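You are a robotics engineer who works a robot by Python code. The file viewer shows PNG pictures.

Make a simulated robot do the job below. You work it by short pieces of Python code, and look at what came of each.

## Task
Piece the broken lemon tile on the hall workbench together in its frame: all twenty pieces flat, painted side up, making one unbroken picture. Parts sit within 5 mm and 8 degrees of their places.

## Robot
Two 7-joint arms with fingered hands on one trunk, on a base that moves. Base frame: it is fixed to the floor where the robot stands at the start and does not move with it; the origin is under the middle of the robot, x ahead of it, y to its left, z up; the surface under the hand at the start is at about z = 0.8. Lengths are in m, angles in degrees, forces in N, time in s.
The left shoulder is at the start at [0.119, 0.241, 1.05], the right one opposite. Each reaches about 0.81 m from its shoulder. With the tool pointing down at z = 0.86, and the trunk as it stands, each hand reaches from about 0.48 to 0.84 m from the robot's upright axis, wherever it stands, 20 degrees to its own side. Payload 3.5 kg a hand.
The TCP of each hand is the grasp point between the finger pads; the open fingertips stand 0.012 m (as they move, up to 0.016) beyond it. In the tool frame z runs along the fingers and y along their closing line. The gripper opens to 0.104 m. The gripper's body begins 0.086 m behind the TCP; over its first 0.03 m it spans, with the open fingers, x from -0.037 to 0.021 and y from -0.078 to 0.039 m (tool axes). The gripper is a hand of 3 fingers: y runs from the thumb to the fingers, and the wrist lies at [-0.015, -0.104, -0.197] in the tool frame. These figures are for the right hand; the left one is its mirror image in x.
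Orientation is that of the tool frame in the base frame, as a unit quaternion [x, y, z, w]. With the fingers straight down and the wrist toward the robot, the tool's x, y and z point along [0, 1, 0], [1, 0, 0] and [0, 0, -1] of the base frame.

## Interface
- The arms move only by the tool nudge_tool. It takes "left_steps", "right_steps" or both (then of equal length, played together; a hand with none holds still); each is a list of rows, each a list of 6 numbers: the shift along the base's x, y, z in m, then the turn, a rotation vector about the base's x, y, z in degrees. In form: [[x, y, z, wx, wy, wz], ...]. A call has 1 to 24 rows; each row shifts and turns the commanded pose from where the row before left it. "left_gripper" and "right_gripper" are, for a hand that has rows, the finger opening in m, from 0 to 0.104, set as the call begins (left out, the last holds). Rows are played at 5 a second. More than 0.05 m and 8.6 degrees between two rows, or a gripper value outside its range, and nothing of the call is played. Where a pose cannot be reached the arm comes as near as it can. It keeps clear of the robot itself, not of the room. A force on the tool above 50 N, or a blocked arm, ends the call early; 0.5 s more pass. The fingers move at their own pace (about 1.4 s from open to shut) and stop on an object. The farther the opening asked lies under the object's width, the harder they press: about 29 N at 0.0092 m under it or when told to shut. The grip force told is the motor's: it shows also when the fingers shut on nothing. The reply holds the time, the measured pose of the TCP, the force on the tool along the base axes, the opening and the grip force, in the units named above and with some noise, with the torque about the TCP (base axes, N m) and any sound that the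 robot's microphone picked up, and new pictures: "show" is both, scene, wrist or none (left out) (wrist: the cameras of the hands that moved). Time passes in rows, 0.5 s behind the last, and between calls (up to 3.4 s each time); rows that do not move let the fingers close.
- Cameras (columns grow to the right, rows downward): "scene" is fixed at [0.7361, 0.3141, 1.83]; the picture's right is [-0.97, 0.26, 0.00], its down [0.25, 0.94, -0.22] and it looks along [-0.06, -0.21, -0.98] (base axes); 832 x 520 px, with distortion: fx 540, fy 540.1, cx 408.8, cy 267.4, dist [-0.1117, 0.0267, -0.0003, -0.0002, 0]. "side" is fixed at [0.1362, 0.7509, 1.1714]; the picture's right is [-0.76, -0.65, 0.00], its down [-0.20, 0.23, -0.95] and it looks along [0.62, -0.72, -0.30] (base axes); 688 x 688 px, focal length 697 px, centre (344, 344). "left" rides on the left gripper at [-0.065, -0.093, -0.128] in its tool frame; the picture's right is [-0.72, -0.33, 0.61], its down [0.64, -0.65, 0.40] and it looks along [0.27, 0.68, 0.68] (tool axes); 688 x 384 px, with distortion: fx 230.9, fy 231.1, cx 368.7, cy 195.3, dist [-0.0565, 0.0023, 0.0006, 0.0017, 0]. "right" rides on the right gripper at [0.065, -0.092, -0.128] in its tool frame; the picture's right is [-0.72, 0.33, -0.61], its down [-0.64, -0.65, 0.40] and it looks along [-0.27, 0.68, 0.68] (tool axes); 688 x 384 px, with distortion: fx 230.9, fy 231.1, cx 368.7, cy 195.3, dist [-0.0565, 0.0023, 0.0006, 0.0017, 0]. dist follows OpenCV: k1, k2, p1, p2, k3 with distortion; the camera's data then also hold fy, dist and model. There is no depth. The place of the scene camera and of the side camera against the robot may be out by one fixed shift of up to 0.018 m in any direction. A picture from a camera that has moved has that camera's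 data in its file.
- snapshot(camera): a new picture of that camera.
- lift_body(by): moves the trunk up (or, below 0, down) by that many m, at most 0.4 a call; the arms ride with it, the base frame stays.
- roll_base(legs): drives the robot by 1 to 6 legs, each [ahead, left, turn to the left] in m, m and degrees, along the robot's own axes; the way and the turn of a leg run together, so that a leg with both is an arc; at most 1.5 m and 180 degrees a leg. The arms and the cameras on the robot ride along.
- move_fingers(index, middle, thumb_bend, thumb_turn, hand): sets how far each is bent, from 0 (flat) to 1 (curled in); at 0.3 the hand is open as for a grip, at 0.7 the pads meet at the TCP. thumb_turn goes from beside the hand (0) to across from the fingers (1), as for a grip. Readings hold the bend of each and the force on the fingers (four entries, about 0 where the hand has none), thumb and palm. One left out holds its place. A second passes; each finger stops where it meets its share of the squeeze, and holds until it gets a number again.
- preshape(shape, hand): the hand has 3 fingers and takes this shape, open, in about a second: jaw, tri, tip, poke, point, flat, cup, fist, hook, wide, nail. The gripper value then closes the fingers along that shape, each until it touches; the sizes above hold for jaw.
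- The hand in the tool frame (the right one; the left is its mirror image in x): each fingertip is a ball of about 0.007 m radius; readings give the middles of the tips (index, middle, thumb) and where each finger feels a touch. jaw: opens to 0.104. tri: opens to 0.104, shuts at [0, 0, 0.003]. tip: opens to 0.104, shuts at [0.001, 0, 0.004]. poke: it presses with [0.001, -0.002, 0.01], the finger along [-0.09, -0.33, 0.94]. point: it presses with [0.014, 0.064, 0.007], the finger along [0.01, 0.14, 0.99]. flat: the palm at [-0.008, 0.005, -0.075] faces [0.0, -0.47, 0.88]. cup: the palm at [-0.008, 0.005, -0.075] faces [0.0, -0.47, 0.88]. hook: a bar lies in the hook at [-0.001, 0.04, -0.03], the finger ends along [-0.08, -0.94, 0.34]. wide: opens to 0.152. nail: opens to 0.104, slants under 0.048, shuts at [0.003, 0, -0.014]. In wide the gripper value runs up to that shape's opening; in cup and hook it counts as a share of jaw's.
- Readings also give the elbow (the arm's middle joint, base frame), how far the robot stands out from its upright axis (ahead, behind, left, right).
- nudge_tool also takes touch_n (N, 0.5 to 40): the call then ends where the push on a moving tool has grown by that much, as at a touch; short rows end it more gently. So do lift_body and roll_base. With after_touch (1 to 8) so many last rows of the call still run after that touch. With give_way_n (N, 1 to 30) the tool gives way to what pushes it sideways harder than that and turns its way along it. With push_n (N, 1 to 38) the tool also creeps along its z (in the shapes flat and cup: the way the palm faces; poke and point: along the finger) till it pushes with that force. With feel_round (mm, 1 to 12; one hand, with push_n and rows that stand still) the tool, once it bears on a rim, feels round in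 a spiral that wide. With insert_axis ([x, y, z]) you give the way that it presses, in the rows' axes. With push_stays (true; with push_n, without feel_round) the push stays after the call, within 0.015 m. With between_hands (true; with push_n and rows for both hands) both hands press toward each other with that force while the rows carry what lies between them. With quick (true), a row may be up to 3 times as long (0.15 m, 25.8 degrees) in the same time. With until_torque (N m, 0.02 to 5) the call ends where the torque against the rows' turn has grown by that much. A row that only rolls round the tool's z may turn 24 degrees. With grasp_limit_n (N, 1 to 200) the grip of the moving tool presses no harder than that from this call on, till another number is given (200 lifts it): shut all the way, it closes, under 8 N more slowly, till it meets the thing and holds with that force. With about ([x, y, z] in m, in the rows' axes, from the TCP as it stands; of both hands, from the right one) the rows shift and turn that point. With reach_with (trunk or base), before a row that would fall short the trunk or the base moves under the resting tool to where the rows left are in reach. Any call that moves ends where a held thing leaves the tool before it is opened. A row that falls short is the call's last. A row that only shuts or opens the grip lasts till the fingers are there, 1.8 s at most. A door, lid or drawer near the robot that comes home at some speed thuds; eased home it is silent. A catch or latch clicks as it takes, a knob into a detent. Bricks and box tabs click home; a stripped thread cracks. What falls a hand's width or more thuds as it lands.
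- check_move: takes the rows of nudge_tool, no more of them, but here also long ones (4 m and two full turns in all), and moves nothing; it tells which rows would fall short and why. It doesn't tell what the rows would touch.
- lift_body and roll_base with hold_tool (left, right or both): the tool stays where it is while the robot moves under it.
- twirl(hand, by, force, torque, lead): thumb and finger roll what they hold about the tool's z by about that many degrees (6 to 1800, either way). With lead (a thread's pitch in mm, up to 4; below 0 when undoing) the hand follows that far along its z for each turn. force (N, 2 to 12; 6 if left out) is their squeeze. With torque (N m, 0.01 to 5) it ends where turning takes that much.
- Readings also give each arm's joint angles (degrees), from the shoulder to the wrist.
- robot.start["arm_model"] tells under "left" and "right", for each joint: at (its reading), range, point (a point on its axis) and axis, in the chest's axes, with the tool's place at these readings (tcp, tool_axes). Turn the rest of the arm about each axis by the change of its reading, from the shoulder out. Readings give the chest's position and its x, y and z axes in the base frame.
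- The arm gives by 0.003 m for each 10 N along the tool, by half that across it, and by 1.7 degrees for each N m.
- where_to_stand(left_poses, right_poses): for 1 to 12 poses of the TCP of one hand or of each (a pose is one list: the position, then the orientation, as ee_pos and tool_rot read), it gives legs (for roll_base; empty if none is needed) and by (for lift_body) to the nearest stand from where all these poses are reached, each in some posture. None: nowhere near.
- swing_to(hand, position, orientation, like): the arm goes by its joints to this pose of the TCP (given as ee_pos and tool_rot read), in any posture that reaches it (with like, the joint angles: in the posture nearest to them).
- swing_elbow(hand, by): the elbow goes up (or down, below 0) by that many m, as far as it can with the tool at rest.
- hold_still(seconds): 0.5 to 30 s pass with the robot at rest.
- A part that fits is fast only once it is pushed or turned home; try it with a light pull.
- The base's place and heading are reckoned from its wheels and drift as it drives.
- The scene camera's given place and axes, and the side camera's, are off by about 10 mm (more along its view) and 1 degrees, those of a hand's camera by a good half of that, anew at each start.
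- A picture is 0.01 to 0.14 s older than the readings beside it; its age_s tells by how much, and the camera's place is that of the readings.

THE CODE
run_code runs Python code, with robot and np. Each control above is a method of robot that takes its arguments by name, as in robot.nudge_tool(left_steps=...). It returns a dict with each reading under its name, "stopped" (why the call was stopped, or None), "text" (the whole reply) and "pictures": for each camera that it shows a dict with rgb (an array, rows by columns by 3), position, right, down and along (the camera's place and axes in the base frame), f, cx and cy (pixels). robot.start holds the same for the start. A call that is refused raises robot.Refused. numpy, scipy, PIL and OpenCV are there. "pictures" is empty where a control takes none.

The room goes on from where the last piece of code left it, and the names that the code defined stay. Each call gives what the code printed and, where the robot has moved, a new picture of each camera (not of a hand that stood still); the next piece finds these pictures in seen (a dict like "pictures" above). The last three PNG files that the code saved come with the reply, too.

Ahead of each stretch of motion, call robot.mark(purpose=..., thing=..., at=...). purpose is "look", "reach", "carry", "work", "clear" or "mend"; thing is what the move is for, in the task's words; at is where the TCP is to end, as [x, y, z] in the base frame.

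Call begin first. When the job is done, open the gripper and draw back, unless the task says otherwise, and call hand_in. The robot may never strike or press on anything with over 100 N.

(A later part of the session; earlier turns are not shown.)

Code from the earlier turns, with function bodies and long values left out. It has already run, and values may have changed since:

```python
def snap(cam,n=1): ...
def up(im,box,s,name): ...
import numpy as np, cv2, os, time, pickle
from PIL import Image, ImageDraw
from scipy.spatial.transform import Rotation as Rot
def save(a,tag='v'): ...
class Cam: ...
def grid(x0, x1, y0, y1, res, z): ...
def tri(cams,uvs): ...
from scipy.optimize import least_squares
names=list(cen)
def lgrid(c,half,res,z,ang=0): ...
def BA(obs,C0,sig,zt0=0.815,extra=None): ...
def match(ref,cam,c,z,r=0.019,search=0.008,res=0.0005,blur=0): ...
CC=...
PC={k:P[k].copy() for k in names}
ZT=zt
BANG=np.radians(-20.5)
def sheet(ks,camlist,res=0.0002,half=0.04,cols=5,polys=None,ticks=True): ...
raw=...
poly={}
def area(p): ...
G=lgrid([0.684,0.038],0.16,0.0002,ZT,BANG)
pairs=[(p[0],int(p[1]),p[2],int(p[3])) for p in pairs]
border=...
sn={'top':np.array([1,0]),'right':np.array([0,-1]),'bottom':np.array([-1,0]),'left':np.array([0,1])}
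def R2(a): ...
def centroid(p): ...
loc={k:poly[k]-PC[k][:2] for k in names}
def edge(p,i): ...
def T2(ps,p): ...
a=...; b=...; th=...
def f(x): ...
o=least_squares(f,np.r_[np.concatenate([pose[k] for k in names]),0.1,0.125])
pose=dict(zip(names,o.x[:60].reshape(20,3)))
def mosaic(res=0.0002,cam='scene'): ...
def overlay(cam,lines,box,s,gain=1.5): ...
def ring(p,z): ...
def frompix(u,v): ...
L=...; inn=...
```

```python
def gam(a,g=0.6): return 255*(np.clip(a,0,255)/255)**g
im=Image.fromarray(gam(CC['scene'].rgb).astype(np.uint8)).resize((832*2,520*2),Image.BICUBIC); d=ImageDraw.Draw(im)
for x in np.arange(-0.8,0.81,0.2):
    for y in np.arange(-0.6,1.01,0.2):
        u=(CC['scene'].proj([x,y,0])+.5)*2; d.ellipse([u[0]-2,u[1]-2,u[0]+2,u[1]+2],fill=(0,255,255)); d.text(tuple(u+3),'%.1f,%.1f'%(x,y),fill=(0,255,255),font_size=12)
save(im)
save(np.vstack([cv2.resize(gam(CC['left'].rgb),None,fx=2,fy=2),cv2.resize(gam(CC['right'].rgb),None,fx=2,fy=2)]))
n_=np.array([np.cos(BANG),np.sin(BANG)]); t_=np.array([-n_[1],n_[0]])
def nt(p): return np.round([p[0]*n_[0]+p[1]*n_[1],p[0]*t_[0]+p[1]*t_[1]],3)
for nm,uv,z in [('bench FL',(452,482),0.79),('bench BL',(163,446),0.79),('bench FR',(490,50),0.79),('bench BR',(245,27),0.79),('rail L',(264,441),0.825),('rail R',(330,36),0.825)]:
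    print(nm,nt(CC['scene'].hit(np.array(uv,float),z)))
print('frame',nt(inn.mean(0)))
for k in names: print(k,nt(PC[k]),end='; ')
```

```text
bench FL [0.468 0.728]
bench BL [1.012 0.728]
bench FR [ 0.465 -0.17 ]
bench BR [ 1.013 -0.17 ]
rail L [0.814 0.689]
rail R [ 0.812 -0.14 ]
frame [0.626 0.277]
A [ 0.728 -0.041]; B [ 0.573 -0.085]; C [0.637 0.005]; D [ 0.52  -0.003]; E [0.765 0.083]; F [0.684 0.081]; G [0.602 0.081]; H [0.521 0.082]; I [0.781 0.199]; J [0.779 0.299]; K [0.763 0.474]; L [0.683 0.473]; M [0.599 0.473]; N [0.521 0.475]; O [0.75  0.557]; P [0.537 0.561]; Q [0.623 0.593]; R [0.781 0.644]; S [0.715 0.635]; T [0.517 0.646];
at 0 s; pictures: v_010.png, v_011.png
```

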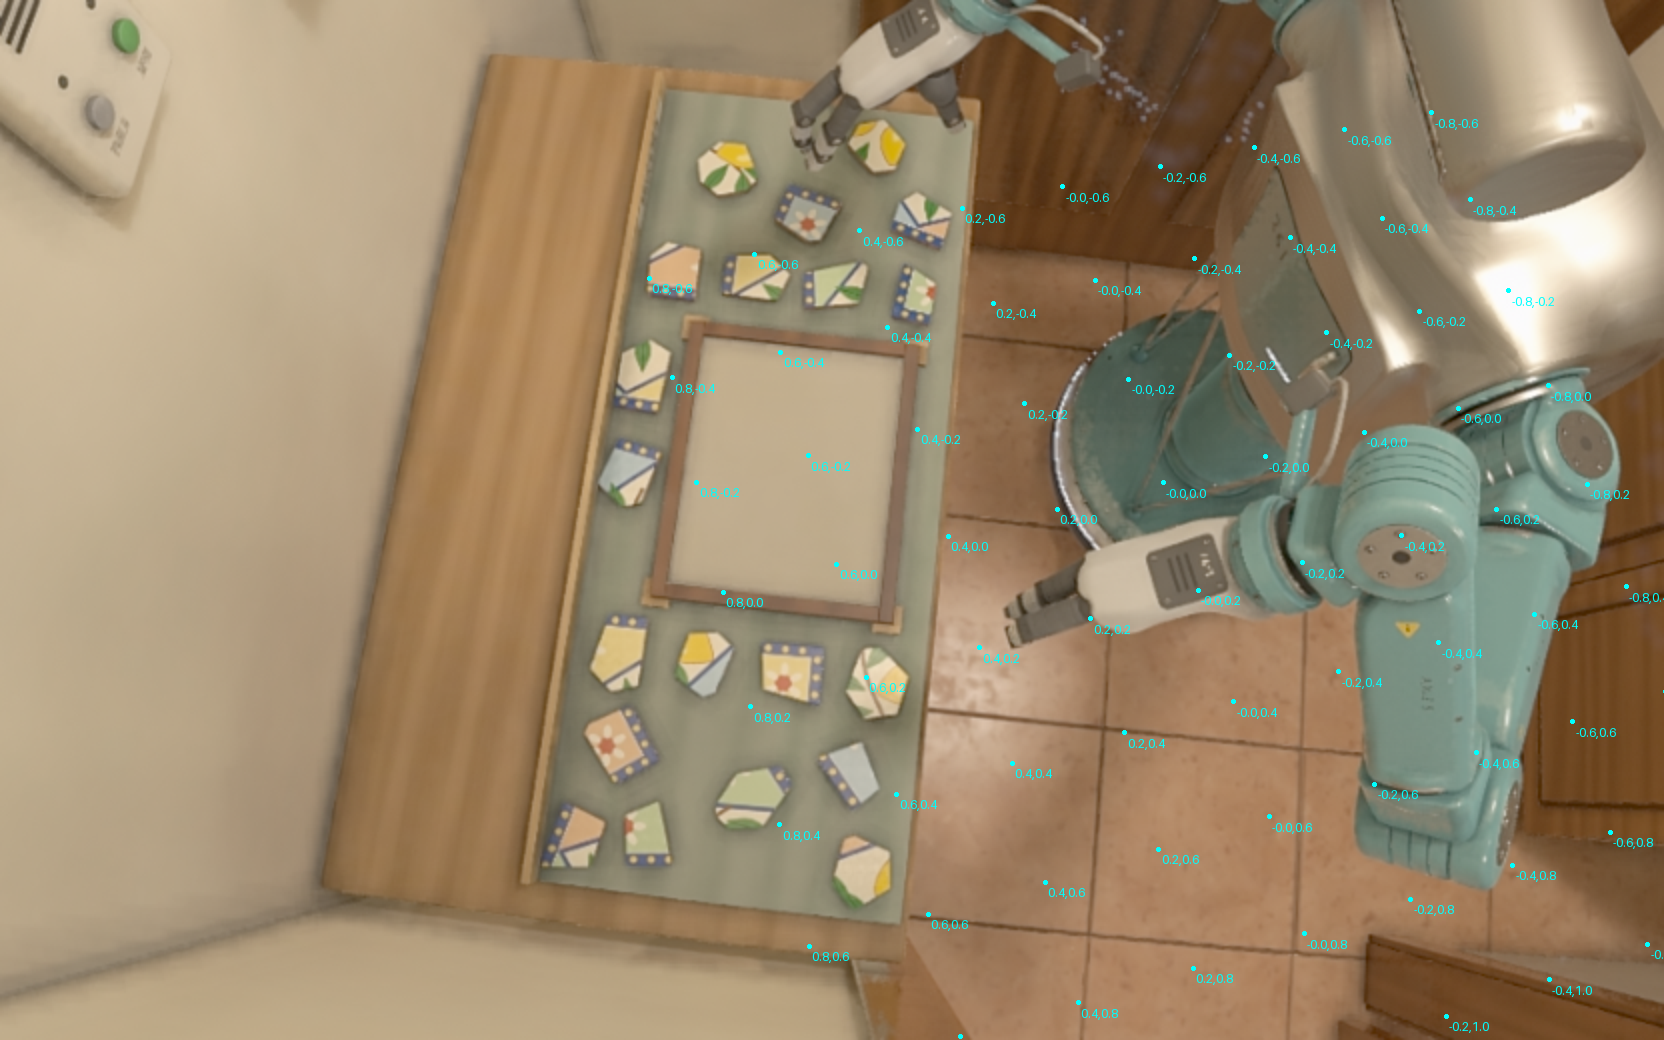

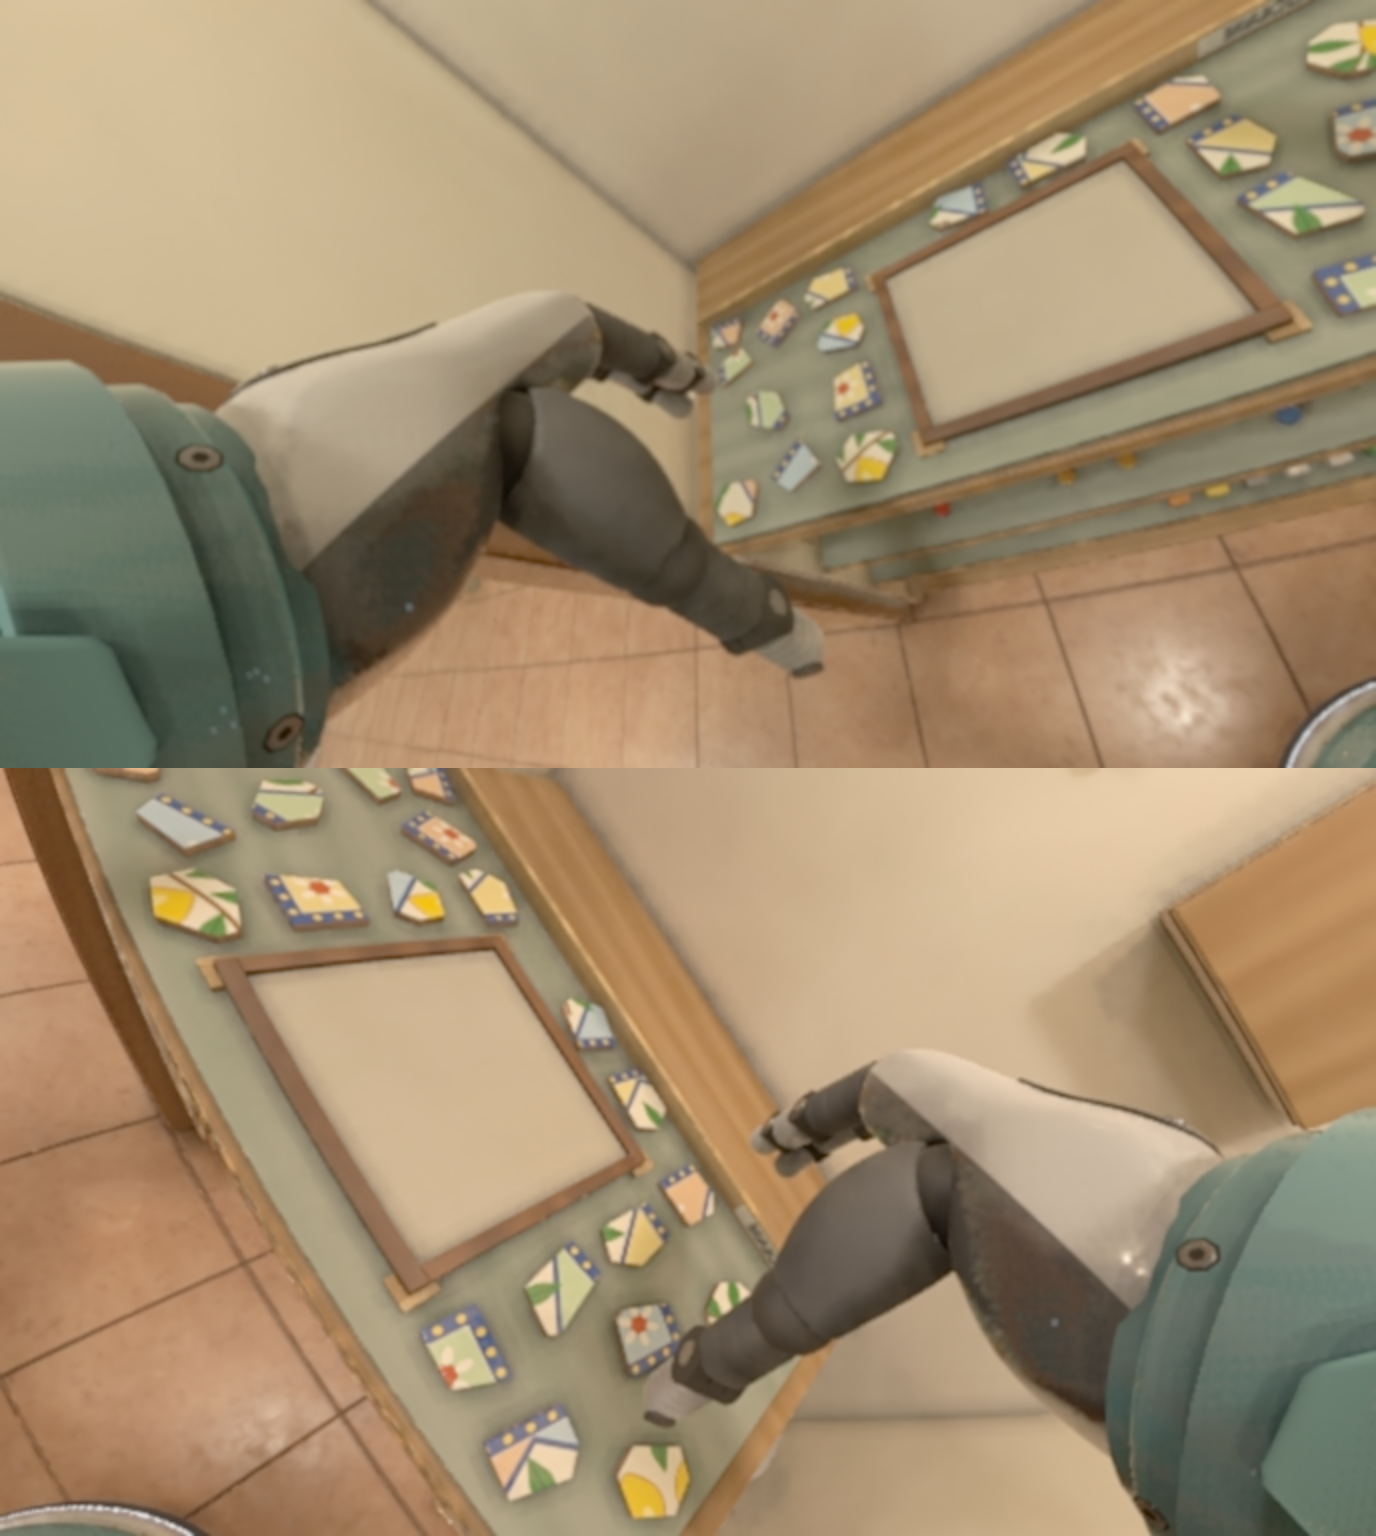

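```python
def vline(views):
    A=[];b=[]
    for c,uvs in views:
        for uv in uvs:
            d=CC[c].ray(np.array(uv,float))[:2]; d/=np.linalg.norm(d); m=np.array([-d[1],d[0]]); A.append(m); b.append(m@CC[c].p[:2])
    return np.linalg.lstsq(np.array(A),np.array(b),rcond=None)[0]
print('wall corner',nt(vline([('scene',[(0,497),(170,451)]),('left',[(185,0),(348,134)])])))
print('casing far edge',nt(vline([('scene',[(426,482),(435,519)]),('left',[(0,148),(115,189)]),('side',[(2,280),(20,420)])])))
AM=robot.start['arm_model']
def skew(a): return np.array([[0,-a[2],a[1]],[a[2],0,-a[0]],[-a[1],a[0],0]])
class Arm:
    def __init__(s,m):
        s.at=np.radians(m['at']); s.lo,s.hi=np.radians(m['range']).T; s.pt=np.array(m['point']); ax=np.array(m['axis']); s.ax=ax/np.linalg.norm(ax,axis=1)[:,None]
        s.tcp=np.array(m['tcp']); U,_,V=np.linalg.svd(np.array(m['tool_axes']).T); s.Rt=U@V
        s.K=[skew(a) for a in s.ax]; s.K2=[k@k for k in s.K]
    def fk(s,q):
        R=np.eye(3);t=np.zeros(3);P=np.zeros((7,3));A=np.zeros((7,3))
        for i in range(7):
            P[i]=R@s.pt[i]+t; A[i]=R@s.ax[i]; d=q[i]-s.at[i]
            Ri=np.eye(3)+np.sin(d)*s.K[i]+(1-np.cos(d))*s.K2[i]
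            t=t+R@(s.pt[i]-Ri@s.pt[i]); R=R@Ri
        return R@s.tcp+t,R@s.Rt,P,A
    def ik(s,p,R,q,it=40,margin=0.03,center=0.0):
        q=q.copy(); mid=(s.lo+s.hi)/2; hw=(s.hi-s.lo)/2
        for k in range(it):
            pp,RR,P,A=s.fk(q); e=np.r_[p-pp,0.25*cv2.Rodrigues(R@RR.T)[0].ravel()]
            err=np.linalg.norm(e)
            if err<2e-4 and (center==0 or k>=6): break
            J=np.vstack([np.cross(A,pp-P).T,0.25*A.T]); w=np.ones(7)
            for _ in range(3):
                Jw=J*w; Ji=Jw.T@np.linalg.inv(Jw@Jw.T+1e-4*np.eye(6)); dq=w*(Ji@e)
                if center and k<6:
                    u=(q-mid)/hw; g=-center*u**7; dq+=w*((np.eye(7)-Ji@Jw)@g)
                bad=((q+dq>s.hi-margin)&(dq>0)&(q>s.hi-margin-1e-6))|((q+dq<s.lo+margin)&(dq<0)&(q<s.lo+margin+1e-6))
                if not (bad&(w>0)).any(): break
                w[bad]=0
            m=np.abs(dq).max()
            if m>0.3: dq*=0.3/m
            q=np.clip(q+dq,s.lo+margin,s.hi-margin)
        return q,err
ARM={h:Arm(AM[h]) for h in ['left','right']}
for h in ARM:
    a=ARM[h]; print(h,np.linalg.norm(np.diff(a.pt,axis=0),axis=1).round(3), (a.Rt.T@(a.pt[5]-a.tcp)).round(3),(a.Rt.T@a.ax[6]).round(3))
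def Rdown(psi): # fingers (tool y) point along heading psi
    c,s_=np.cos(psi),np.sin(psi); return np.array([[-s_,c,0],[c,s_,0],[0,0,-1.]])
def chest(n0,t0,cz=1.056,cx=0.1,pitch=16.1,hd=0):
    Rc=Rot.from_euler('yz',[pitch,hd],degrees=True).as_matrix(); return np.array([n0+cx*np.cos(np.radians(hd)),t0+cx*np.sin(np.radians(hd)),cz]),Rc
def yawrange(h,p,ch):
    pc,Rc=ch; a=ARM[h]; sg=1 if h=='right' else -1; pl=Rc.T@(p-pc)
    q0,e=a.ik(pl,Rc.T@Rdown(sg*0.5),a.at,it=80,center=0.3)
    if e>1e-3: return None
    out=[]
    for d in (-1,1):
        q=q0; ps=sg*30
        while abs(ps)<300:
            q2,e=a.ik(pl,Rc.T@Rdown(np.radians(ps+d*10)),q,center=0.3,it=25)
            if e>1e-3: break
            q=q2; ps+=d*10
        out.append(ps)
    return out
t0=time.time()
for n0,cz,cx,pit in [(0.05,1.056,0.1,16),(0.12,1.056,0.1,16),(0.19,1.056,0.1,16),(0.12,1.2,0.06,10),(0.19,1.2,0.06,10)]:
    print(n0,cz,[yawrange('right',np.array([n,t,0.825]),chest(n0,0.277,cz,cx,pit)) for n,t in [(0.55,0.38),(0.70,0.38),(0.55,0.18),(0.7,0.18),(0.52,0.0),(0.76,0.08),(0.73,-0.04),(0.78,-0.09)]])
print(time.time()-t0)
```

```text
wall corner [1.042 0.754]
casing far edge [0.512 0.737]
left [0.067 0.091 0.213 0.094 0.189 0.055] [ 0.015 -0.104 -0.197] [-0.    -0.602 -0.799]
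right [0.067 0.09  0.213 0.094 0.189 0.055] [-0.015 -0.104 -0.197] [-0.     0.602  0.799]
0.05 1.056 [[-50, 150], [-20, 80], [-110, 240], [-90, 110], [-100, 230], [-80, 70], [-110, 70], [-80, 40]]
0.12 1.056 [[-40, 190], [-30, 110], [30, 260], [-140, 160], None, [-120, 110], [-150, 120], [-120, 70]]
0.19 1.056 [[-20, 210], [-50, 150], None, [-110, 230], None, [-130, 200], [-130, 200], [-170, 120]]
0.12 1.2 [[-40, 150], [-20, 80], [-80, 240], [-90, 110], [-90, 240], [-80, 70], [-110, 80], [-80, 40]]
0.19 1.2 [[-40, 180], [-30, 110], [-60, 280], [-110, 170], [20, 280], [-120, 120], [-160, 120], [-120, 80]]
6.130212783813477
at 0 s; pictures: none, as the robot has not moved
```

```python
def disc_hit(pl,x,sgn,r=0.0066):
    # disc at lateral x comes from +y (sgn=1) or -y; pl in (x,y) tool plane. returns centre y, normal angle, vertex margin
    best=(-9,0,0); n=len(pl); q=pl*[1,sgn]
    for i in range(n):
        a=q[i];b=q[(i+1)%n]; t=b-a; L=np.linalg.norm(t); t=t/L; m=np.array([-t[1],t[0]])
        if m@(a-q.mean(0))<0: m=-m
        if m[1]>0.05:
            y=(r+m@a-m[0]*x)/m[1]; s_=(np.array([x,y])-a)@t
            if 0<=s_<=L and y>best[0]: best=(y,np.degrees(np.arctan2(m[0],m[1])),min(s_,L-s_))
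        dx=x-a[0]
        if abs(dx)<r:
            y=a[1]+np.sqrt(r*r-dx*dx)
            if y>best[0]+1e-7: best=(y,np.degrees(np.arcsin(dx/r)),0)
    return best[0]*sgn,best[1],best[2]
def grasps(pl,h,step=2,amax=26):
    sg=1 if h=='right' else -1; c=centroid(pl); out=[]
    for phi in range(0,360,step):
        f=np.array([np.cos(np.radians(phi)),np.sin(np.radians(phi))]); l=np.array([-f[1],f[0]])
        q=np.c_[(pl-c)@l,(pl-c)@f]; best=None
        for e in np.arange(-0.012,0.0121,0.001):
            i=disc_hit(q,e+sg*0.006,1); m=disc_hit(q,e-sg*0.011,1); t=disc_hit(q,e,-1)
            if abs(i[0])>1 or abs(m[0])>1 or abs(t[0])>1: continue
            dy=abs(i[0]-m[0]); am=max(abs(i[1]),abs(m[1]),abs(t[1])); mg=min(i[2],m[2],t[2])
            if dy>0.0022 or mg<0.002 or am>amax+14: continue
            straddle=(i[1]-m[1])*sg>15
            ae=max(abs(i[1]+m[1])/2,abs(t[1]),0.55*am) if straddle else am
            if ae>amax: continue
            sc=ae+dy*3000+abs(e-sg*0.001)*600+max(0,0.005-mg)*2000+(3 if straddle else 0)
            if best is None or sc<best['sc']:
                yf=(i[0]+m[0])/2
                best=dict(sc=sc,phi=phi,e=e,pos=c+l*e+f*(yf+t[0])/2,w=yf-t[0]-0.014,ang=(round(i[1]),round(m[1]),round(t[1])),mg=mg,dy=i[0]-m[0])
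        if best: out.append(best)
    return out
t0=time.time()
GR={(k,h):grasps(loc[k],h) for k in names for h in (['left'] if k in 'KLMNOPQRST' else ['right'] if k in 'ABCDEFGH' else ['left','right'])}
print(time.time()-t0)
def clusters(g):
    g=sorted(g,key=lambda a:a['sc']); o=[]
    for a in g:
        if all(abs((a['phi']-b['phi']+180)%360-180)>11 for b in o): o.append(a)
    return o
for (k,h),g in GR.items():
    print(k,h,'rot',round((np.degrees(pose[k][2]+BANG)+180)%360-180),' | '.join('%d s%.0f w%.0f'%((a['phi']+20.5+180)%360-180,a['sc'],a['w']*1000) for a in clusters(g)))
```

```text
76.70119786262512
A right rot -36 -35 s11 w61 | -159 s13 w56 | 14 s14 w57 | 34 s17 w55 | 104 s18 w59 | -63 s18 w58 | -87 s18 w60 | 80 s19 w60 | 132 s22 w60 | 178 s22 w59 | -15 s23 w61 | -121 s25 w59 | -147 s29 w57 | -75 s30 w59 | 92 s31 w59 | 46 s32 w58 | 144 s34 w60
B right rot 124 -135 s2 w48 | 44 s2 w48 | -73 s4 w59 | 164 s5 w56 | -19 s6 w56 | 106 s7 w60 | 140 s27 w59 | -157 s28 w50 | -53 s29 w60 | 126 s30 w60 | -39 s30 w59 | 4 s33 w55 | 70 s35 w50 | 20 s36 w51 | -111 s37 w48
C right rot -164 -17 s9 w54 | 160 s9 w54 | -111 s14 w47 | 66 s14 w47 | 80 s24 w49 | -99 s25 w49 | 54 s26 w50
D right rot 106 168 s2 w55 | -11 s3 w55 | 68 s11 w46 | -113 s11 w46 | -25 s20 w55 | 80 s24 w47 | -85 s28 w49
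E right rot 91 4 s3 w49 | -177 s4 w49 | 86 s6 w58 | -95 s6 w58 | -13 s23 w51 | -73 s25 w59
F right rot 89 92 s7 w46 | -83 s7 w46 | 168 s18 w63 | -5 s18 w63 | -103 s20 w47 | -163 s25 w64 | -115 s33 w51 | 6 s33 w64 | 122 s35 w50
G right rot -9 -73 s7 w41 | 104 s7 w41 | 178 s14 w60 | 6 s16 w59 | -149 s32 w66 | 134 s35 w44
H right rot -83 174 s3 w37 | -7 s3 w37 | 78 s22 w51 | -113 s24 w52
I left rot -86 -1 s3 w46 | 176 s4 w46 | -87 s24 w70 | 80 s27 w71 | -115 s27 w73 | -25 s32 w48 | -155 s37 w51
I right rot -86 -1 s3 w46 | 176 s4 w47 | -87 s22 w69 | 80 s26 w71 | -111 s27 w72 | -23 s30 w49
J left rot -168 164 s1 w46 | -15 s2 w46 | 80 s22 w59 | -109 s24 w59 | 58 s24 w59 | 92 s33 w62 | -97 s36 w60
J right rot -168 164 s1 w46 | -15 s2 w46 | 80 s24 w59 | -109 s24 w58 | 58 s24 w59 | 92 s32 w61 | 142 s34 w48 | -97 s37 w59
K left rot 91 174 s10 w43 | -7 s10 w43 | -87 s17 w69 | 102 s17 w69 | 78 s21 w69 | 16 s26 w46
L left rot 4 -13 s4 w43 | 164 s4 w42 | 58 s8 w55 | -127 s16 w54 | -105 s19 w55 | -79 s19 w58 | 88 s20 w56 | -167 s34 w47 | 100 s34 w56 | 74 s37 w55 | -91 s44 w57
M left rot 178 -175 s7 w55 | 6 s7 w55 | 86 s11 w47 | -91 s12 w47 | 74 s24 w48
N left rot 0 102 s4 w64 | -15 s5 w50 | 166 s5 w50 | -133 s11 w54 | 44 s11 w54 | 68 s23 w57 | -121 s25 w56 | 6 s25 w53 | -157 s26 w54 | 140 s32 w52 | -91 s33 w63
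O left rot 54 38 s2 w47 | -143 s3 w47 | -57 s5 w58 | 124 s5 w58 | -43 s22 w59
P left rot 140 34 s13 w37 | -147 s13 w37 | -57 s18 w51 | 128 s18 w51 | 46 s25 w39 | -159 s26 w38 | -69 s28 w53 | 140 s37 w56
Q left rot 50 150 s1 w47 | -29 s4 w46 | -77 s12 w50 | 98 s13 w49 | 36 s16 w72 | -45 s22 w46 | 132 s30 w46 | 114 s31 w49 | -7 s34 w49
R left rot -76 -13 s1 w41 | 166 s2 w41 | -101 s22 w52 | 88 s22 w52
S left rot -99 -163 s9 w37 | 14 s9 w37 | 104 s20 w51 | -67 s20 w51
T left rot -78 120 s13 w58 | -179 s13 w49 | -7 s14 w49 | 18 s20 w50 | 154 s22 w49 | -141 s23 w53 | 52 s26 w54 | -113 s26 w55 | 6 s35 w49 | -79 s40 w59
at 0 s; pictures: none, as the robot has not moved
```

```python
FC=np.array([0.626,0.277])
rotk={k:(np.degrees(pose[k][2]+BANG)+180)%360-180 for k in names}
src={k:nt(PC[k]) for k in names}; dst={k:FC+pose[k][:2] for k in names}
def options(k,h,ch,mg=8):
    r1=yawrange(h,np.r_[src[k],0.825],ch); r2=yawrange(h,np.r_[dst[k],0.825],ch)
    if r1 is None or r2 is None: return [],r1,r2
    o=[]
    for g in clusters(GR[(k,h)]):
        p=(g['phi']+20.5+180)%360-180
        if k in 'IJ' and abs(abs(p)-90)>25: continue
        if k in 'R' and abs(abs(p)-90)>45: continue
        for p1 in (p-360,p,p+360):
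            if k in 'RST' and not -15<p1<195: continue
            for rr in (rotk[k]-360,rotk[k],rotk[k]+360):
                p2=p1+rr
                if abs(rr)<200 and r1[0]+mg<=p1<=r1[1]-mg and r2[0]+mg<=p2<=r2[1]-mg: o.append((round(g['sc']),round(p1),round(p2)))
    return sorted(o),r1,r2
t0=time.time()
for n0,t0_,hd in [(0.10,0.2,0),(0.14,0.2,0),(0.14,0.2,10)]:
    ch=chest(n0,t0_,hd=hd); print('stand',n0,t0_,hd)
    for (k,h) in GR:
        o,r1,r2=options(k,h,ch); print(' ',k,h[0],r1,r2,o[:4])
print(time.time()-t0)
```

```text
stand 0.1 0.2 0
  A r [-130, 120] [-40, 130] [(14, 14, -22), (17, 34, -2), (18, 104, 68), (19, 80, 44)]
  B r [-100, 230] [-70, 180] [(2, 44, 168), (4, -74, 50), (6, -20, 104), (29, -54, 70)]
  C r [-120, 220] [0, 140] [(14, -112, 84), (25, -100, 96)]
  D r None [-70, 200] []
  E r [-90, 100] [-80, 250] [(3, 4, 95), (6, 86, 177), (23, -14, 77), (25, -74, 17)]
  F r [-140, 170] [0, 110] [(18, -6, 83), (33, 6, 95)]
  G r [-110, 240] [-60, 120] [(7, 104, 96), (16, 6, -2)]
  H r None [-100, 130] []
  I l [-80, 50] [-150, 130] []
  I r [-50, 80] [-40, 110] []
  J l [-90, 80] [-230, 110] []
  J r [-10, 60] [0, 120] []
  K l [-90, 110] [-160, 140] [(10, -8, 83), (26, 16, 107)]
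  L l [-180, 140] [-240, 110] [(4, -14, -10), (8, 58, 62), (16, -128, -124), (19, -106, -102)]
  M l [-220, 110] [-150, 150] [(7, -176, 2), (11, 86, -96), (12, -92, 86), (24, 74, -108)]
  N l None [-210, 120] []
  O l [-80, 120] [-250, 80] [(5, -58, -3), (22, -44, 11)]
  P l [-220, 10] [-260, -30] []
  Q l [-190, 140] [-150, 90] [(4, -30, 20), (12, -78, -28), (22, -46, 4), (34, -8, 42)]
  R l [-40, 100] [-190, 100] [(22, 88, 13)]
  S l [-80, 140] [-130, 90] [(9, 14, -84), (20, 104, 6)]
  T l [-200, 130] [-230, 110] [(13, 120, 43), (14, -8, -85), (20, 18, -59), (26, 52, -25)]
stand 0.14 0.2 0
  A r [-140, 190] [-40, 150] [(14, 14, -22), (17, 34, -2), (18, 104, 68), (19, 80, 44)]
  B r [20, 240] [-80, 210] [(2, 44, 168), (35, 70, 194)]
  C r [-110, 230] [0, 150] [(25, -100, 96)]
  D r None [-60, 220] []
  E r [-110, 120] [-70, 260] [(3, 4, 95), (6, -96, -5), (6, 86, 177), (23, -14, 77)]
  F r [-120, 220] [0, 120] [(18, -6, 83), (33, 6, 95)]
  G r [-100, 250] [-70, 140] [(7, 104, 96), (16, 6, -2), (35, 134, 126)]
  H r None [-120, 170] []
  I l [-100, 60] [-210, 120] [(24, -88, -174)]
  I r [-60, 100] [-50, 130] [(26, 80, -6)]
  J l [-110, 100] [-250, 100] [(22, 80, -88)]
  J r [-20, 80] [0, 140] []
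  K l [-120, 140] [-220, 120] [(10, -8, 83), (17, -88, 3), (26, 16, 107)]
  L l [-210, 130] [-260, -20] [(4, -196, -192), (16, -128, -124), (19, -106, -102), (19, -80, -76)]
  M l [-230, 0] [-210, 130] [(7, -176, 2), (12, -92, 86)]
  N l None [-230, 110] []
  O l [-110, 150] [-260, 70] [(5, -58, -3), (22, -44, 11)]
  P l [-230, -20] None []
  Q l [-200, 130] [-220, 100] [(4, -30, 20), (12, -78, -28), (16, 36, 86), (22, -46, 4)]
  R l [-60, 120] [-240, 90] [(22, 88, 13)]
  S l [-110, 170] [-160, 110] [(9, 14, -84), (20, 104, 6)]
  T l [-200, 20] [-250, 100] [(14, -8, -85), (35, 6, -71)]
stand 0.14 0.2 10
  A r [-130, 200] [-90, 210] [(11, -36, -72), (14, 14, -22), (17, 34, -2), (18, 104, 68)]
  B r None [-90, 260] []
  C r [20, 240] [-30, 190] [(9, 160, -4)]
  D r None [-70, 270] []
  E r [-140, 170] [-80, 280] [(3, 4, 95), (6, -96, -5), (6, 86, 177), (23, -14, 77)]
  F r [-100, 230] [-50, 160] [(7, -84, 5), (18, -6, 83), (33, 6, 95)]
  G r None [-120, 200] []
  H r None [-110, 230] []
  I l [-80, 30] [-140, 100] []
  I r [-100, 130] [-90, 160] [(26, 80, -6)]
  J l [-90, 70] [-230, 120] []
  J r [-60, 110] [-40, 180] []
  K l [-90, 110] [-150, 130] [(10, -8, 83), (26, 16, 107)]
  L l [-180, 150] [-240, 120] [(4, -14, -10), (8, 58, 62), (16, -128, -124), (19, -106, -102)]
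  M l [-220, 120] [-140, 140] [(7, -176, 2), (11, 86, -96), (12, -92, 86), (24, 74, -108)]
  N l None [-180, 110] []
  O l [-80, 120] [-190, 50] [(5, -58, -3), (22, -44, 11)]
  P l [-220, 0] [-260, 110] [(13, -148, -7), (18, -58, 83), (26, -160, -19), (28, -70, 71)]
  Q l [-190, 140] [-140, 60] [(4, -30, 20), (12, -78, -28), (22, -46, 4), (34, -8, 42)]
  R l [-50, 100] [-160, 50] [(22, 88, 13)]
  S l [-80, 140] [-120, 60] [(9, 14, -84), (20, 104, 6)]
  T l [-200, 120] [-190, 90] [(14, -8, -85), (20, 18, -59), (26, 52, -25), (35, 6, -71)]
22.270522832870483
at 0 s; pictures: none, as the robot has not moved
```

```python
def bfk(a,q):
    N=len(q); R=np.tile(np.eye(3),(N,1,1)); t=np.zeros((N,3)); P=np.zeros((N,7,3)); A=np.zeros((N,7,3))
    for i in range(7):
        P[:,i]=R@a.pt[i]+t; A[:,i]=R@a.ax[i]; d=(q[:,i]-a.at[i])[:,None,None]
        R=R@(np.eye(3)+np.sin(d)*a.K[i]+(1-np.cos(d))*a.K2[i]); t=P[:,i]-R@a.pt[i]
    return R@a.tcp+t,R@a.Rt,P,A
def bik(a,p,R,q,it=30,margin=0.12):
    q=q.copy(); lo=a.lo+margin; hi=a.hi-margin; lo[3]=max(lo[3],0.45); q=np.clip(q,lo,hi); mid=(a.lo+a.hi)/2; hw=(a.hi-a.lo)/2
    for k in range(it):
        pp,RR,P,A=bfk(a,q); E=R@RR.transpose(0,2,1)
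        e=np.c_[p-pp,0.125*np.c_[E[:,2,1]-E[:,1,2],E[:,0,2]-E[:,2,0],E[:,1,0]-E[:,0,1]]]
        if k==it-1: break
        J=np.concatenate([np.cross(A,pp[:,None]-P),0.25*A],2).transpose(0,2,1); w=np.ones_like(q)
        for _ in range(2):
            Jw=J*w[:,None]; dq=(Jw.transpose(0,2,1)@np.linalg.solve(Jw@Jw.transpose(0,2,1)+2e-4*np.eye(6),e[...,None]))[...,0]
            w=w*~(((dq>0)&(q>=hi-1e-6))|((dq<0)&(q<=lo+1e-6)))
        dq*=np.minimum(1,0.3/np.abs(dq).max(1).clip(1e-9))[:,None]; q=np.clip(q+dq,lo,hi)
    return q,np.linalg.norm(e,axis=1)+(np.trace(E,axis1=1,axis2=2)<2),P
SEED={}
for h in ARM:
    a=ARM[h]; sg=1 if h=='right' else -1; pc,Rc=chest(0,0); SEED[h]={}
    pl=Rc.T@(np.array([0.50,-sg*0.17,0.76])-pc); q0,e=a.ik(pl,Rc.T@Rdown(sg*np.radians(30)),a.at,it=80,center=0.3)
    for d in (-1,1):
        q=q0; ps=sg*30
        while abs(ps)<=400:
            SEED[h][ps]=q; ps+=d*10; q2,e=a.ik(pl,Rc.T@Rdown(np.radians(ps)),q,center=0.3,it=25)
            if e<1e-3: q=q2
print({k:np.degrees(v).round().astype(int).tolist() for k,v in sorted(SEED['right'].items()) if k%40==0})
OPT=[]
for (k,h),gs in GR.items():
    for g in clusters(gs):
        if g['sc']>24.5: continue
        p=(g['phi']+20.5+180)%360-180
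        if k in 'IJ' and abs(abs(p)-90)>25: continue
        if k in 'R' and abs(abs(p)-90)>45: continue
        for p1 in (p-360,p,p+360):
            if k in 'RST' and not -15<p1<195: continue
            for rr in (rotk[k]-360,rotk[k],rotk[k]+360):
                sg=1 if h=='right' else -1
                if abs(rr)<200 and -160<sg*p1<270 and -160<sg*(p1+rr)<270: OPT.append((k,h,g['sc'],p1,p1+rr))
print(len(OPT))
def evalstands(stands):
    ok=np.ones((len(stands),len(OPT)),bool)
    for h in ARM:
        idx=[i for i,o in enumerate(OPT) if o[1]==h]; ps=[];Rs=[];qs=[]
        for st in stands:
            pc,Rc=chest(*st)
            for i in idx:
                k,_,_,p1,p2=OPT[i]
                for xy,y in ((src[k],p1),(dst[k],p2)):
                    ps.append(Rc.T@(np.r_[xy,0.83]-pc)); Rs.append(Rc.T@Rdown(np.radians(y))); qs.append(SEED[h][int(round((y-st[5])/10))*10])
        q,e,P=bik(ARM[h],np.array(ps),np.array(Rs),np.array(qs))
        good=(e<1e-3)&((P[:,5,0]>0.24)|(np.abs(P[:,5,1])>0.29))
        ok[:,idx]=good.reshape(len(stands),len(idx),2).all(2)
    return ok
def summ(stands,ok,top=12):
    rows=[]
    for st,o in zip(stands,ok):
        b={k:min([OPT[i][2] for i in np.where(o)[0] if OPT[i][0]==k]+[99]) for k in names}
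        rows.append((sum(b.values()),st,''.join(k for k in names if b[k]==99)))
    for r in sorted(rows)[:top]: print(round(r[0]),r[1],r[2])
t0=time.time()
stands=[(round(sx-cx,3),t,cz,cx,pit,hd) for (cz,cx,pit) in [(1.056,0.1,16),(1.15,0.0,0),(1.25,0.0,0)] for sx in (0.16,0.20,0.24,0.28) for t in (0.2,0.27) for hd in (0,10)]
ok=evalstands(stands); print(time.time()-t0); summ(stands,ok,30)
```

```text
{-400: [98, 35, -101, 122, 48, -105, 128], -360: [86, 50, -88, 130, 34, -82, 83], -320: [95, 60, -97, 124, 55, -48, 36], -280: [110, 54, -113, 107, 111, -39, -42], -240: [108, 20, -110, 100, 82, -107, 170], -200: [108, 20, -110, 100, 82, -107, 170], -160: [108, 20, -110, 100, 82, -107, 170], -120: [108, 20, -110, 100, 82, -107, 170], -80: [112, 20, -115, 105, 79, -102, 165], -40: [92, 35, -94, 122, 44, -108, 124], 0: [68, 48, -68, 130, 30, -89, 73], 40: [69, 57, -65, 124, 55, -60, 25], 80: [75, 54, -68, 107, 93, -61, -36], 120: [81, 42, -70, 88, 108, -84, -78], 160: [95, 30, -89, 75, 115, -99, -114], 200: [105, 20, -107, 74, 114, -104, -147], 240: [109, 17, -113, 83, 105, -105, -166], 280: [109, 17, -113, 83, 105, -105, -166], 320: [109, 17, -113, 83, 105, -105, -166], 360: [109, 17, -113, 83, 105, -105, -166], 400: [109, 17, -113, 83, 105, -105, -166]}
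96
4.297142267227173
354 (0.2, 0.27, 1.15, 0.0, 0, 0) IJ
418 (0.16, 0.27, 1.15, 0.0, 0, 0) IJR
430 (0.06, 0.27, 1.056, 0.1, 16, 0) IJR
440 (0.2, 0.2, 1.15, 0.0, 0, 10) IJR
442 (0.1, 0.2, 1.056, 0.1, 16, 10) IJR
443 (0.2, 0.27, 1.25, 0.0, 0, 0) IJR
444 (0.1, 0.27, 1.056, 0.1, 16, 0) IJT
455 (0.28, 0.27, 1.15, 0.0, 0, 0) CRT
466 (0.24, 0.2, 1.15, 0.0, 0, 0) COP
472 (0.28, 0.2, 1.25, 0.0, 0, 0) COR
478 (0.14, 0.2, 1.056, 0.1, 16, 0) COP
529 (0.14, 0.27, 1.056, 0.1, 16, 0) IJOT
534 (0.1, 0.2, 1.056, 0.1, 16, 0) CIJP
535 (0.06, 0.2, 1.056, 0.1, 16, 0) DIJR
536 (0.18, 0.27, 1.056, 0.1, 16, 0) CDRT
539 (0.16, 0.2, 1.15, 0.0, 0, 0) FIJR
541 (0.2, 0.2, 1.15, 0.0, 0, 0) CIJP
543 (0.24, 0.27, 1.25, 0.0, 0, 0) CIJO
558 (0.28, 0.2, 1.15, 0.0, 0, 10) DOPR
560 (0.28, 0.2, 1.15, 0.0, 0, 0) CDOR
608 (0.2, 0.2, 1.25, 0.0, 0, 10) IJORS
610 (0.2, 0.27, 1.15, 0.0, 0, 10) IJKOR
614 (0.28, 0.27, 1.25, 0.0, 0, 0) CIJOR
624 (0.06, 0.2, 1.056, 0.1, 16, 10) IJKRS
628 (0.24, 0.27, 1.15, 0.0, 0, 0) CIJOT
629 (0.28, 0.2, 1.25, 0.0, 0, 10) IJOPR
629 (0.24, 0.2, 1.25, 0.0, 0, 0) CIJOP
632 (0.14, 0.2, 1.056, 0.1, 16, 10) CDIJO
632 (0.28, 0.27, 1.25, 0.0, 0, 10) CIJOR
639 (0.18, 0.2, 1.056, 0.1, 16, 10) DFOPR
at 0 s; pictures: none, as the robot has not moved
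```

```python
def trunk(p,dz=0): return (0.707+0.363*np.cos(np.radians(p))+dz,0.363*np.sin(np.radians(p)),p)
TR=[trunk(0,0.08),trunk(8),trunk(16.1),trunk(23),trunk(30)]
res=[]
for n0 in (0.06,0.09,0.12,0.15):
  for t in (0.17,0.2,0.23):
    for hd in (-5,0,5,10):
        st=[(n0,t)+tr+(hd,) for tr in TR]; ok=evalstands(st)
        B=np.array([[min([OPT[i][2] for i in np.where(o)[0] if OPT[i][0]==k]+[99]) for k in names] for o in ok])
        bp=min((np.minimum(B[i],B[j]).sum(),i,j) for i in range(5) for j in range(i))
        res.append((round(bp[0]),round(B.min(0).sum()),n0,t,hd,bp[1:],[''.join(k for k,b in zip(names,r) if b==99) for r in B]))
for r in sorted(res)[:16]: print(r)
print(robot.check_move(right_steps=[[0.1,0,-0.2,0,0,0],[0.3,0,0,0,0,0]])['text'])
```

```text
(190, 182, 0.12, 0.23, 0, (4, 1), ['FIJKORS', 'IJ', 'CIO', 'CDORT', 'CDFOPRT'])
(190, 187, 0.15, 0.23, 5, (4, 1), ['IJKRS', 'IJ', 'CDIJOPT', 'CDRT', 'CDHOPRT'])
(192, 183, 0.09, 0.23, 5, (4, 2), ['IJKMORS', 'IJKRS', 'IJ', 'CIJO', 'CDORT'])
(195, 180, 0.15, 0.23, 0, (3, 1), ['IJR', 'IJ', 'COT', 'CDPRT', 'CDFOPRT'])
(198, 193, 0.15, 0.2, 5, (4, 1), ['IJORS', 'IJ', 'CDOP', 'CDOPRT', 'CDFOPQRT'])
(201, 187, 0.09, 0.23, 0, (4, 2), ['FIJKMORS', 'IJR', 'IJ', 'CIOPT', 'CDORT'])
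(201, 196, 0.15, 0.23, -5, (2, 0), ['FIJR', 'IP', 'CT', 'BCDPRT', 'BCDFJMNOPQRT'])
(202, 200, 0.09, 0.23, -5, (3, 1), ['ACEFIJKMORS', 'FIJR', 'IP', 'OPT', 'CDPRT'])
(202, 202, 0.09, 0.17, 0, (3, 1), ['ACEFGIJKMORS', 'FIJR', 'DIP', 'CDOP', 'BCDOPR'])
(203, 202, 0.12, 0.2, -5, (2, 0), ['ACFIJR', 'DFIJP', 'DOP', 'CDOPR', 'BCDOPQRT'])
(203, 203, 0.12, 0.17, 0, (2, 0), ['AFIJRS', 'DFIJPR', 'CDOP', 'BCDOPR', 'BCDFOPQR'])
(204, 202, 0.15, 0.2, -5, (2, 0), ['FIJR', 'DP', 'CDOP', 'BCDPRT', 'BCDFJMNOPQRT'])
(205, 192, 0.09, 0.2, 0, (3, 2), ['CFIJKMORS', 'FIJR', 'IJ', 'COP', 'BCDOPR'])
(206, 204, 0.09, 0.2, -5, (3, 1), ['ACEFGIJKMORS', 'FIJR', 'DFIP', 'DOP', 'CDOPR'])
(208, 188, 0.15, 0.2, 0, (2, 0), ['FIJR', 'CIJP', 'CDOP', 'BCDPRT', 'BCDFOPQRT'])
(216, 207, 0.15, 0.17, 5, (3, 1), ['CFIJOR', 'CIJ', 'BCDOP', 'BDOPR', 'CDFOPQRT'])
right hand would fall short: row 2 (row 2: the arm is stretched; short by 0.149 m and 0.0 degrees; no clear posture reaches the last pose from here; it does with the base 0.2 m ahead and 0.0 to the left; with reach_with the robot looks for a place from which the rows are in reach)
right fingertips at the last pose, as now bent (base frame): [[1.007, -0.135, 0.861], [1.008, -0.152, 0.86], [0.89, -0.141, 0.862]]
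at 0 s; pictures: scene, side
```

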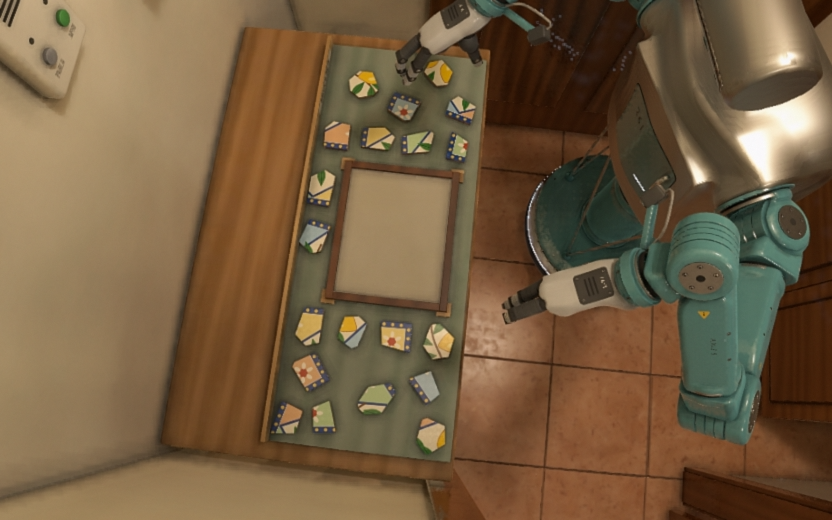

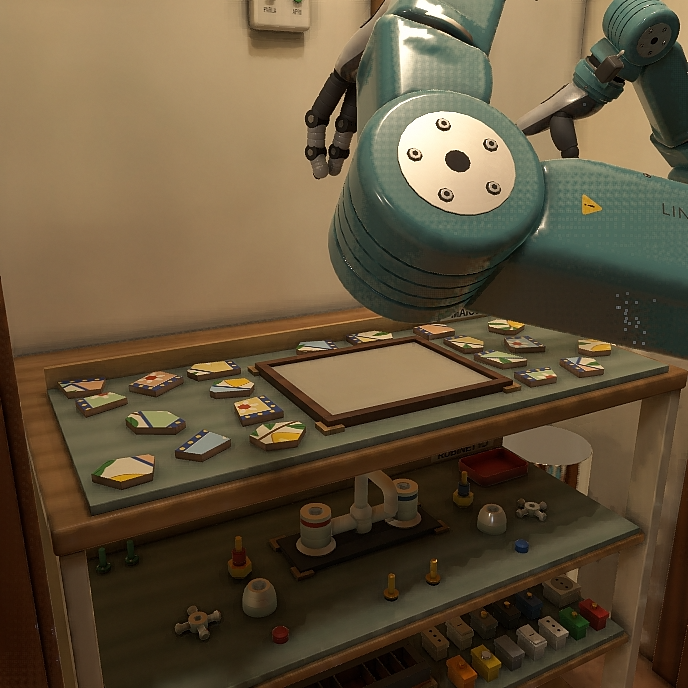

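```python
print('casing near edge',nt(vline([('left',[(245,277),(300,286)]),('scene',[(446,500),(452,519)])])), nt(vline([('left',[(245,277),(300,286)]),('side',[(2,450),(30,680)])])))
save(overlay(CC['scene'],[],(380,430,560,520),8,1.6))
def walld(p): # distance of a point (bench n,t) to the wall corner region
    dn=np.maximum(0.43-p[...,0],0); dt=0.735-p[...,1]
    return np.where(dn>0,np.hypot(dn,np.maximum(dt,0)),dt)
rng=np.random.default_rng(0)
for st0 in [(0.09,0.21,5),(0.085,0.22,5)]:
  st=[(st0[0],st0[1])+tr+(st0[2],) for tr in (trunk(16.1),trunk(30))]; ok=evalstands(st); print(st0)
  for k in names:
    s_=''
    for j in range(2):
        if j==1 and s_ and k not in 'IJ': continue
        for i in np.where(ok[j])[0]:
            if OPT[i][0]!=k: continue
            _,h,sc,p1,p2=OPT[i]; w=''
            if h=='left':
                pc,Rc=chest(*st[j]); N=30
                q,e,P=bik(ARM[h],np.tile(Rc.T@(np.r_[src[k],0.83]-pc),(N,1)),np.tile(Rc.T@Rdown(np.radians(p1)),(N,1,1)),SEED[h][int(round((p1-st0[2])/10))*10]+rng.normal(0,0.4,(N,7)),margin=0.02)
                Pw=P[e<1e-3]@Rc.T+pc; dd=np.minimum(walld(Pw[:,3]),walld(Pw[:,4])); w=' wall %.2f-%.2f'%(dd.min(),dd.max())
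            s_+=' [%s%s s%.0f %.0f>%.0f%s]'%('bow ' if j else '',h[0],sc,p1,p2,w)
    print(k,s_)
```

```text
casing near edge [0.452 0.809] [0.439 0.76 ]
(0.09, 0.21, 5)
A  [r s14 14>-22] [r s17 34>-2] [r s18 104>68] [r s19 80>44] [r s23 -16>-52]
B  [r s2 44>168] [r s4 -74>50]
C  [r s9 160>-4]
D  [r s11 68>174] [r s24 80>186]
E  [r s3 4>95] [r s6 86>177] [r s6 -96>-5] [r s23 -14>77]
F  [r s7 -84>5] [r s18 -6>83] [r s20 -104>-15]
G  [r s7 104>96] [r s16 6>-2]
H  [r s3 174>91] [r s22 78>-5]
I  [bow l s24 -88>-174 wall 0.26-0.30]
J  [bow l s22 80>-88 wall 0.32-0.36] [bow l s24 -110>82 wall 0.24-0.26]
K  [l s10 -8>83 wall 0.08-0.13]
L  [l s4 -14>-10 wall 0.07-0.12] [l s8 58>62 wall 0.12-0.15] [l s16 -128>-124 wall 0.17-0.18] [l s19 -106>-102 wall 0.12-0.14] [l s19 -80>-76 wall 0.07-0.11] [l s20 88>92 wall 0.17-0.23]
M  [l s7 -176>2 wall 0.14-0.18] [l s11 86>-96 wall 0.12-0.19] [l s12 -92>86 wall 0.06-0.10] [l s24 74>-108 wall 0.11-0.14]
N  [l s11 -134>-133 wall 0.07-0.08] [l s23 68>69 wall 0.08-0.13]
O  [l s5 -58>-3 wall 0.07-0.08] [l s22 -44>11 wall 0.06-0.08]
P  [l s13 -148>-7 wall 0.05-0.06] [l s18 -58>83 wall 0.10-0.10]
Q  [l s4 -30>20 wall 0.05-0.06] [l s12 -78>-28 wall 0.00-0.02] [l s22 -46>4 wall 0.04-0.05]
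R 
S  [l s9 14>-84 wall 0.03-0.05] [l s20 104>6 wall 0.13-0.17]
T  [l s13 120>43 wall 0.06-0.08] [l s14 -8>-85 wall 0.13-0.19] [l s20 18>-59 wall 0.17-0.17]
(0.085, 0.22, 5)
A  [r s14 14>-22] [r s17 34>-2] [r s18 104>68] [r s19 80>44] [r s23 -16>-52]
B  [r s2 44>168] [r s4 -74>50]
C  [r s9 160>-4]
D  [r s11 68>174] [r s24 80>186]
E  [r s3 4>95] [r s6 86>177] [r s6 -96>-5] [r s23 -14>77]
F  [r s7 -84>5] [r s18 -6>83] [r s20 -104>-15]
G  [r s7 104>96] [r s16 6>-2]
H  [r s3 174>91] [r s22 78>-5]
I  [bow l s24 -88>-174 wall 0.27-0.30]
J  [bow l s22 80>-88 wall 0.33-0.36] [bow l s24 -110>82 wall 0.25-0.26]
K  [l s10 -8>83 wall 0.08-0.14]
L  [l s4 -14>-10 wall 0.06-0.09] [l s8 58>62 wall 0.12-0.16] [l s19 -106>-102 wall 0.12-0.14] [l s19 -80>-76 wall 0.07-0.12] [l s20 88>92 wall 0.17-0.22]
M  [l s7 -176>2 wall 0.14-0.17] [l s11 86>-96 wall 0.12-0.19] [l s12 -92>86 wall 0.05-0.09] [l s24 74>-108 wall 0.11-0.18]
N  [l s11 -134>-133 wall 0.06-0.08] [l s23 68>69 wall 0.08-0.11]
O  [l s5 -58>-3 wall 0.06-0.09] [l s22 -44>11 wall 0.05-0.08]
P  [l s13 -148>-7 wall 0.04-0.05] [l s18 -58>83 wall 0.10-0.10]
Q  [l s4 -30>20 wall 0.05-0.06] [l s12 -78>-28 wall -0.00-0.02] [l s22 -46>4 wall 0.04-0.05]
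R 
S  [l s9 14>-84 wall 0.03-0.05] [l s20 104>6 wall 0.13-0.17]
T  [l s14 -8>-85 wall 0.17-0.18] [l s20 18>-59 wall 0.16-0.17]
at 0 s; pictures: v_012.png
```

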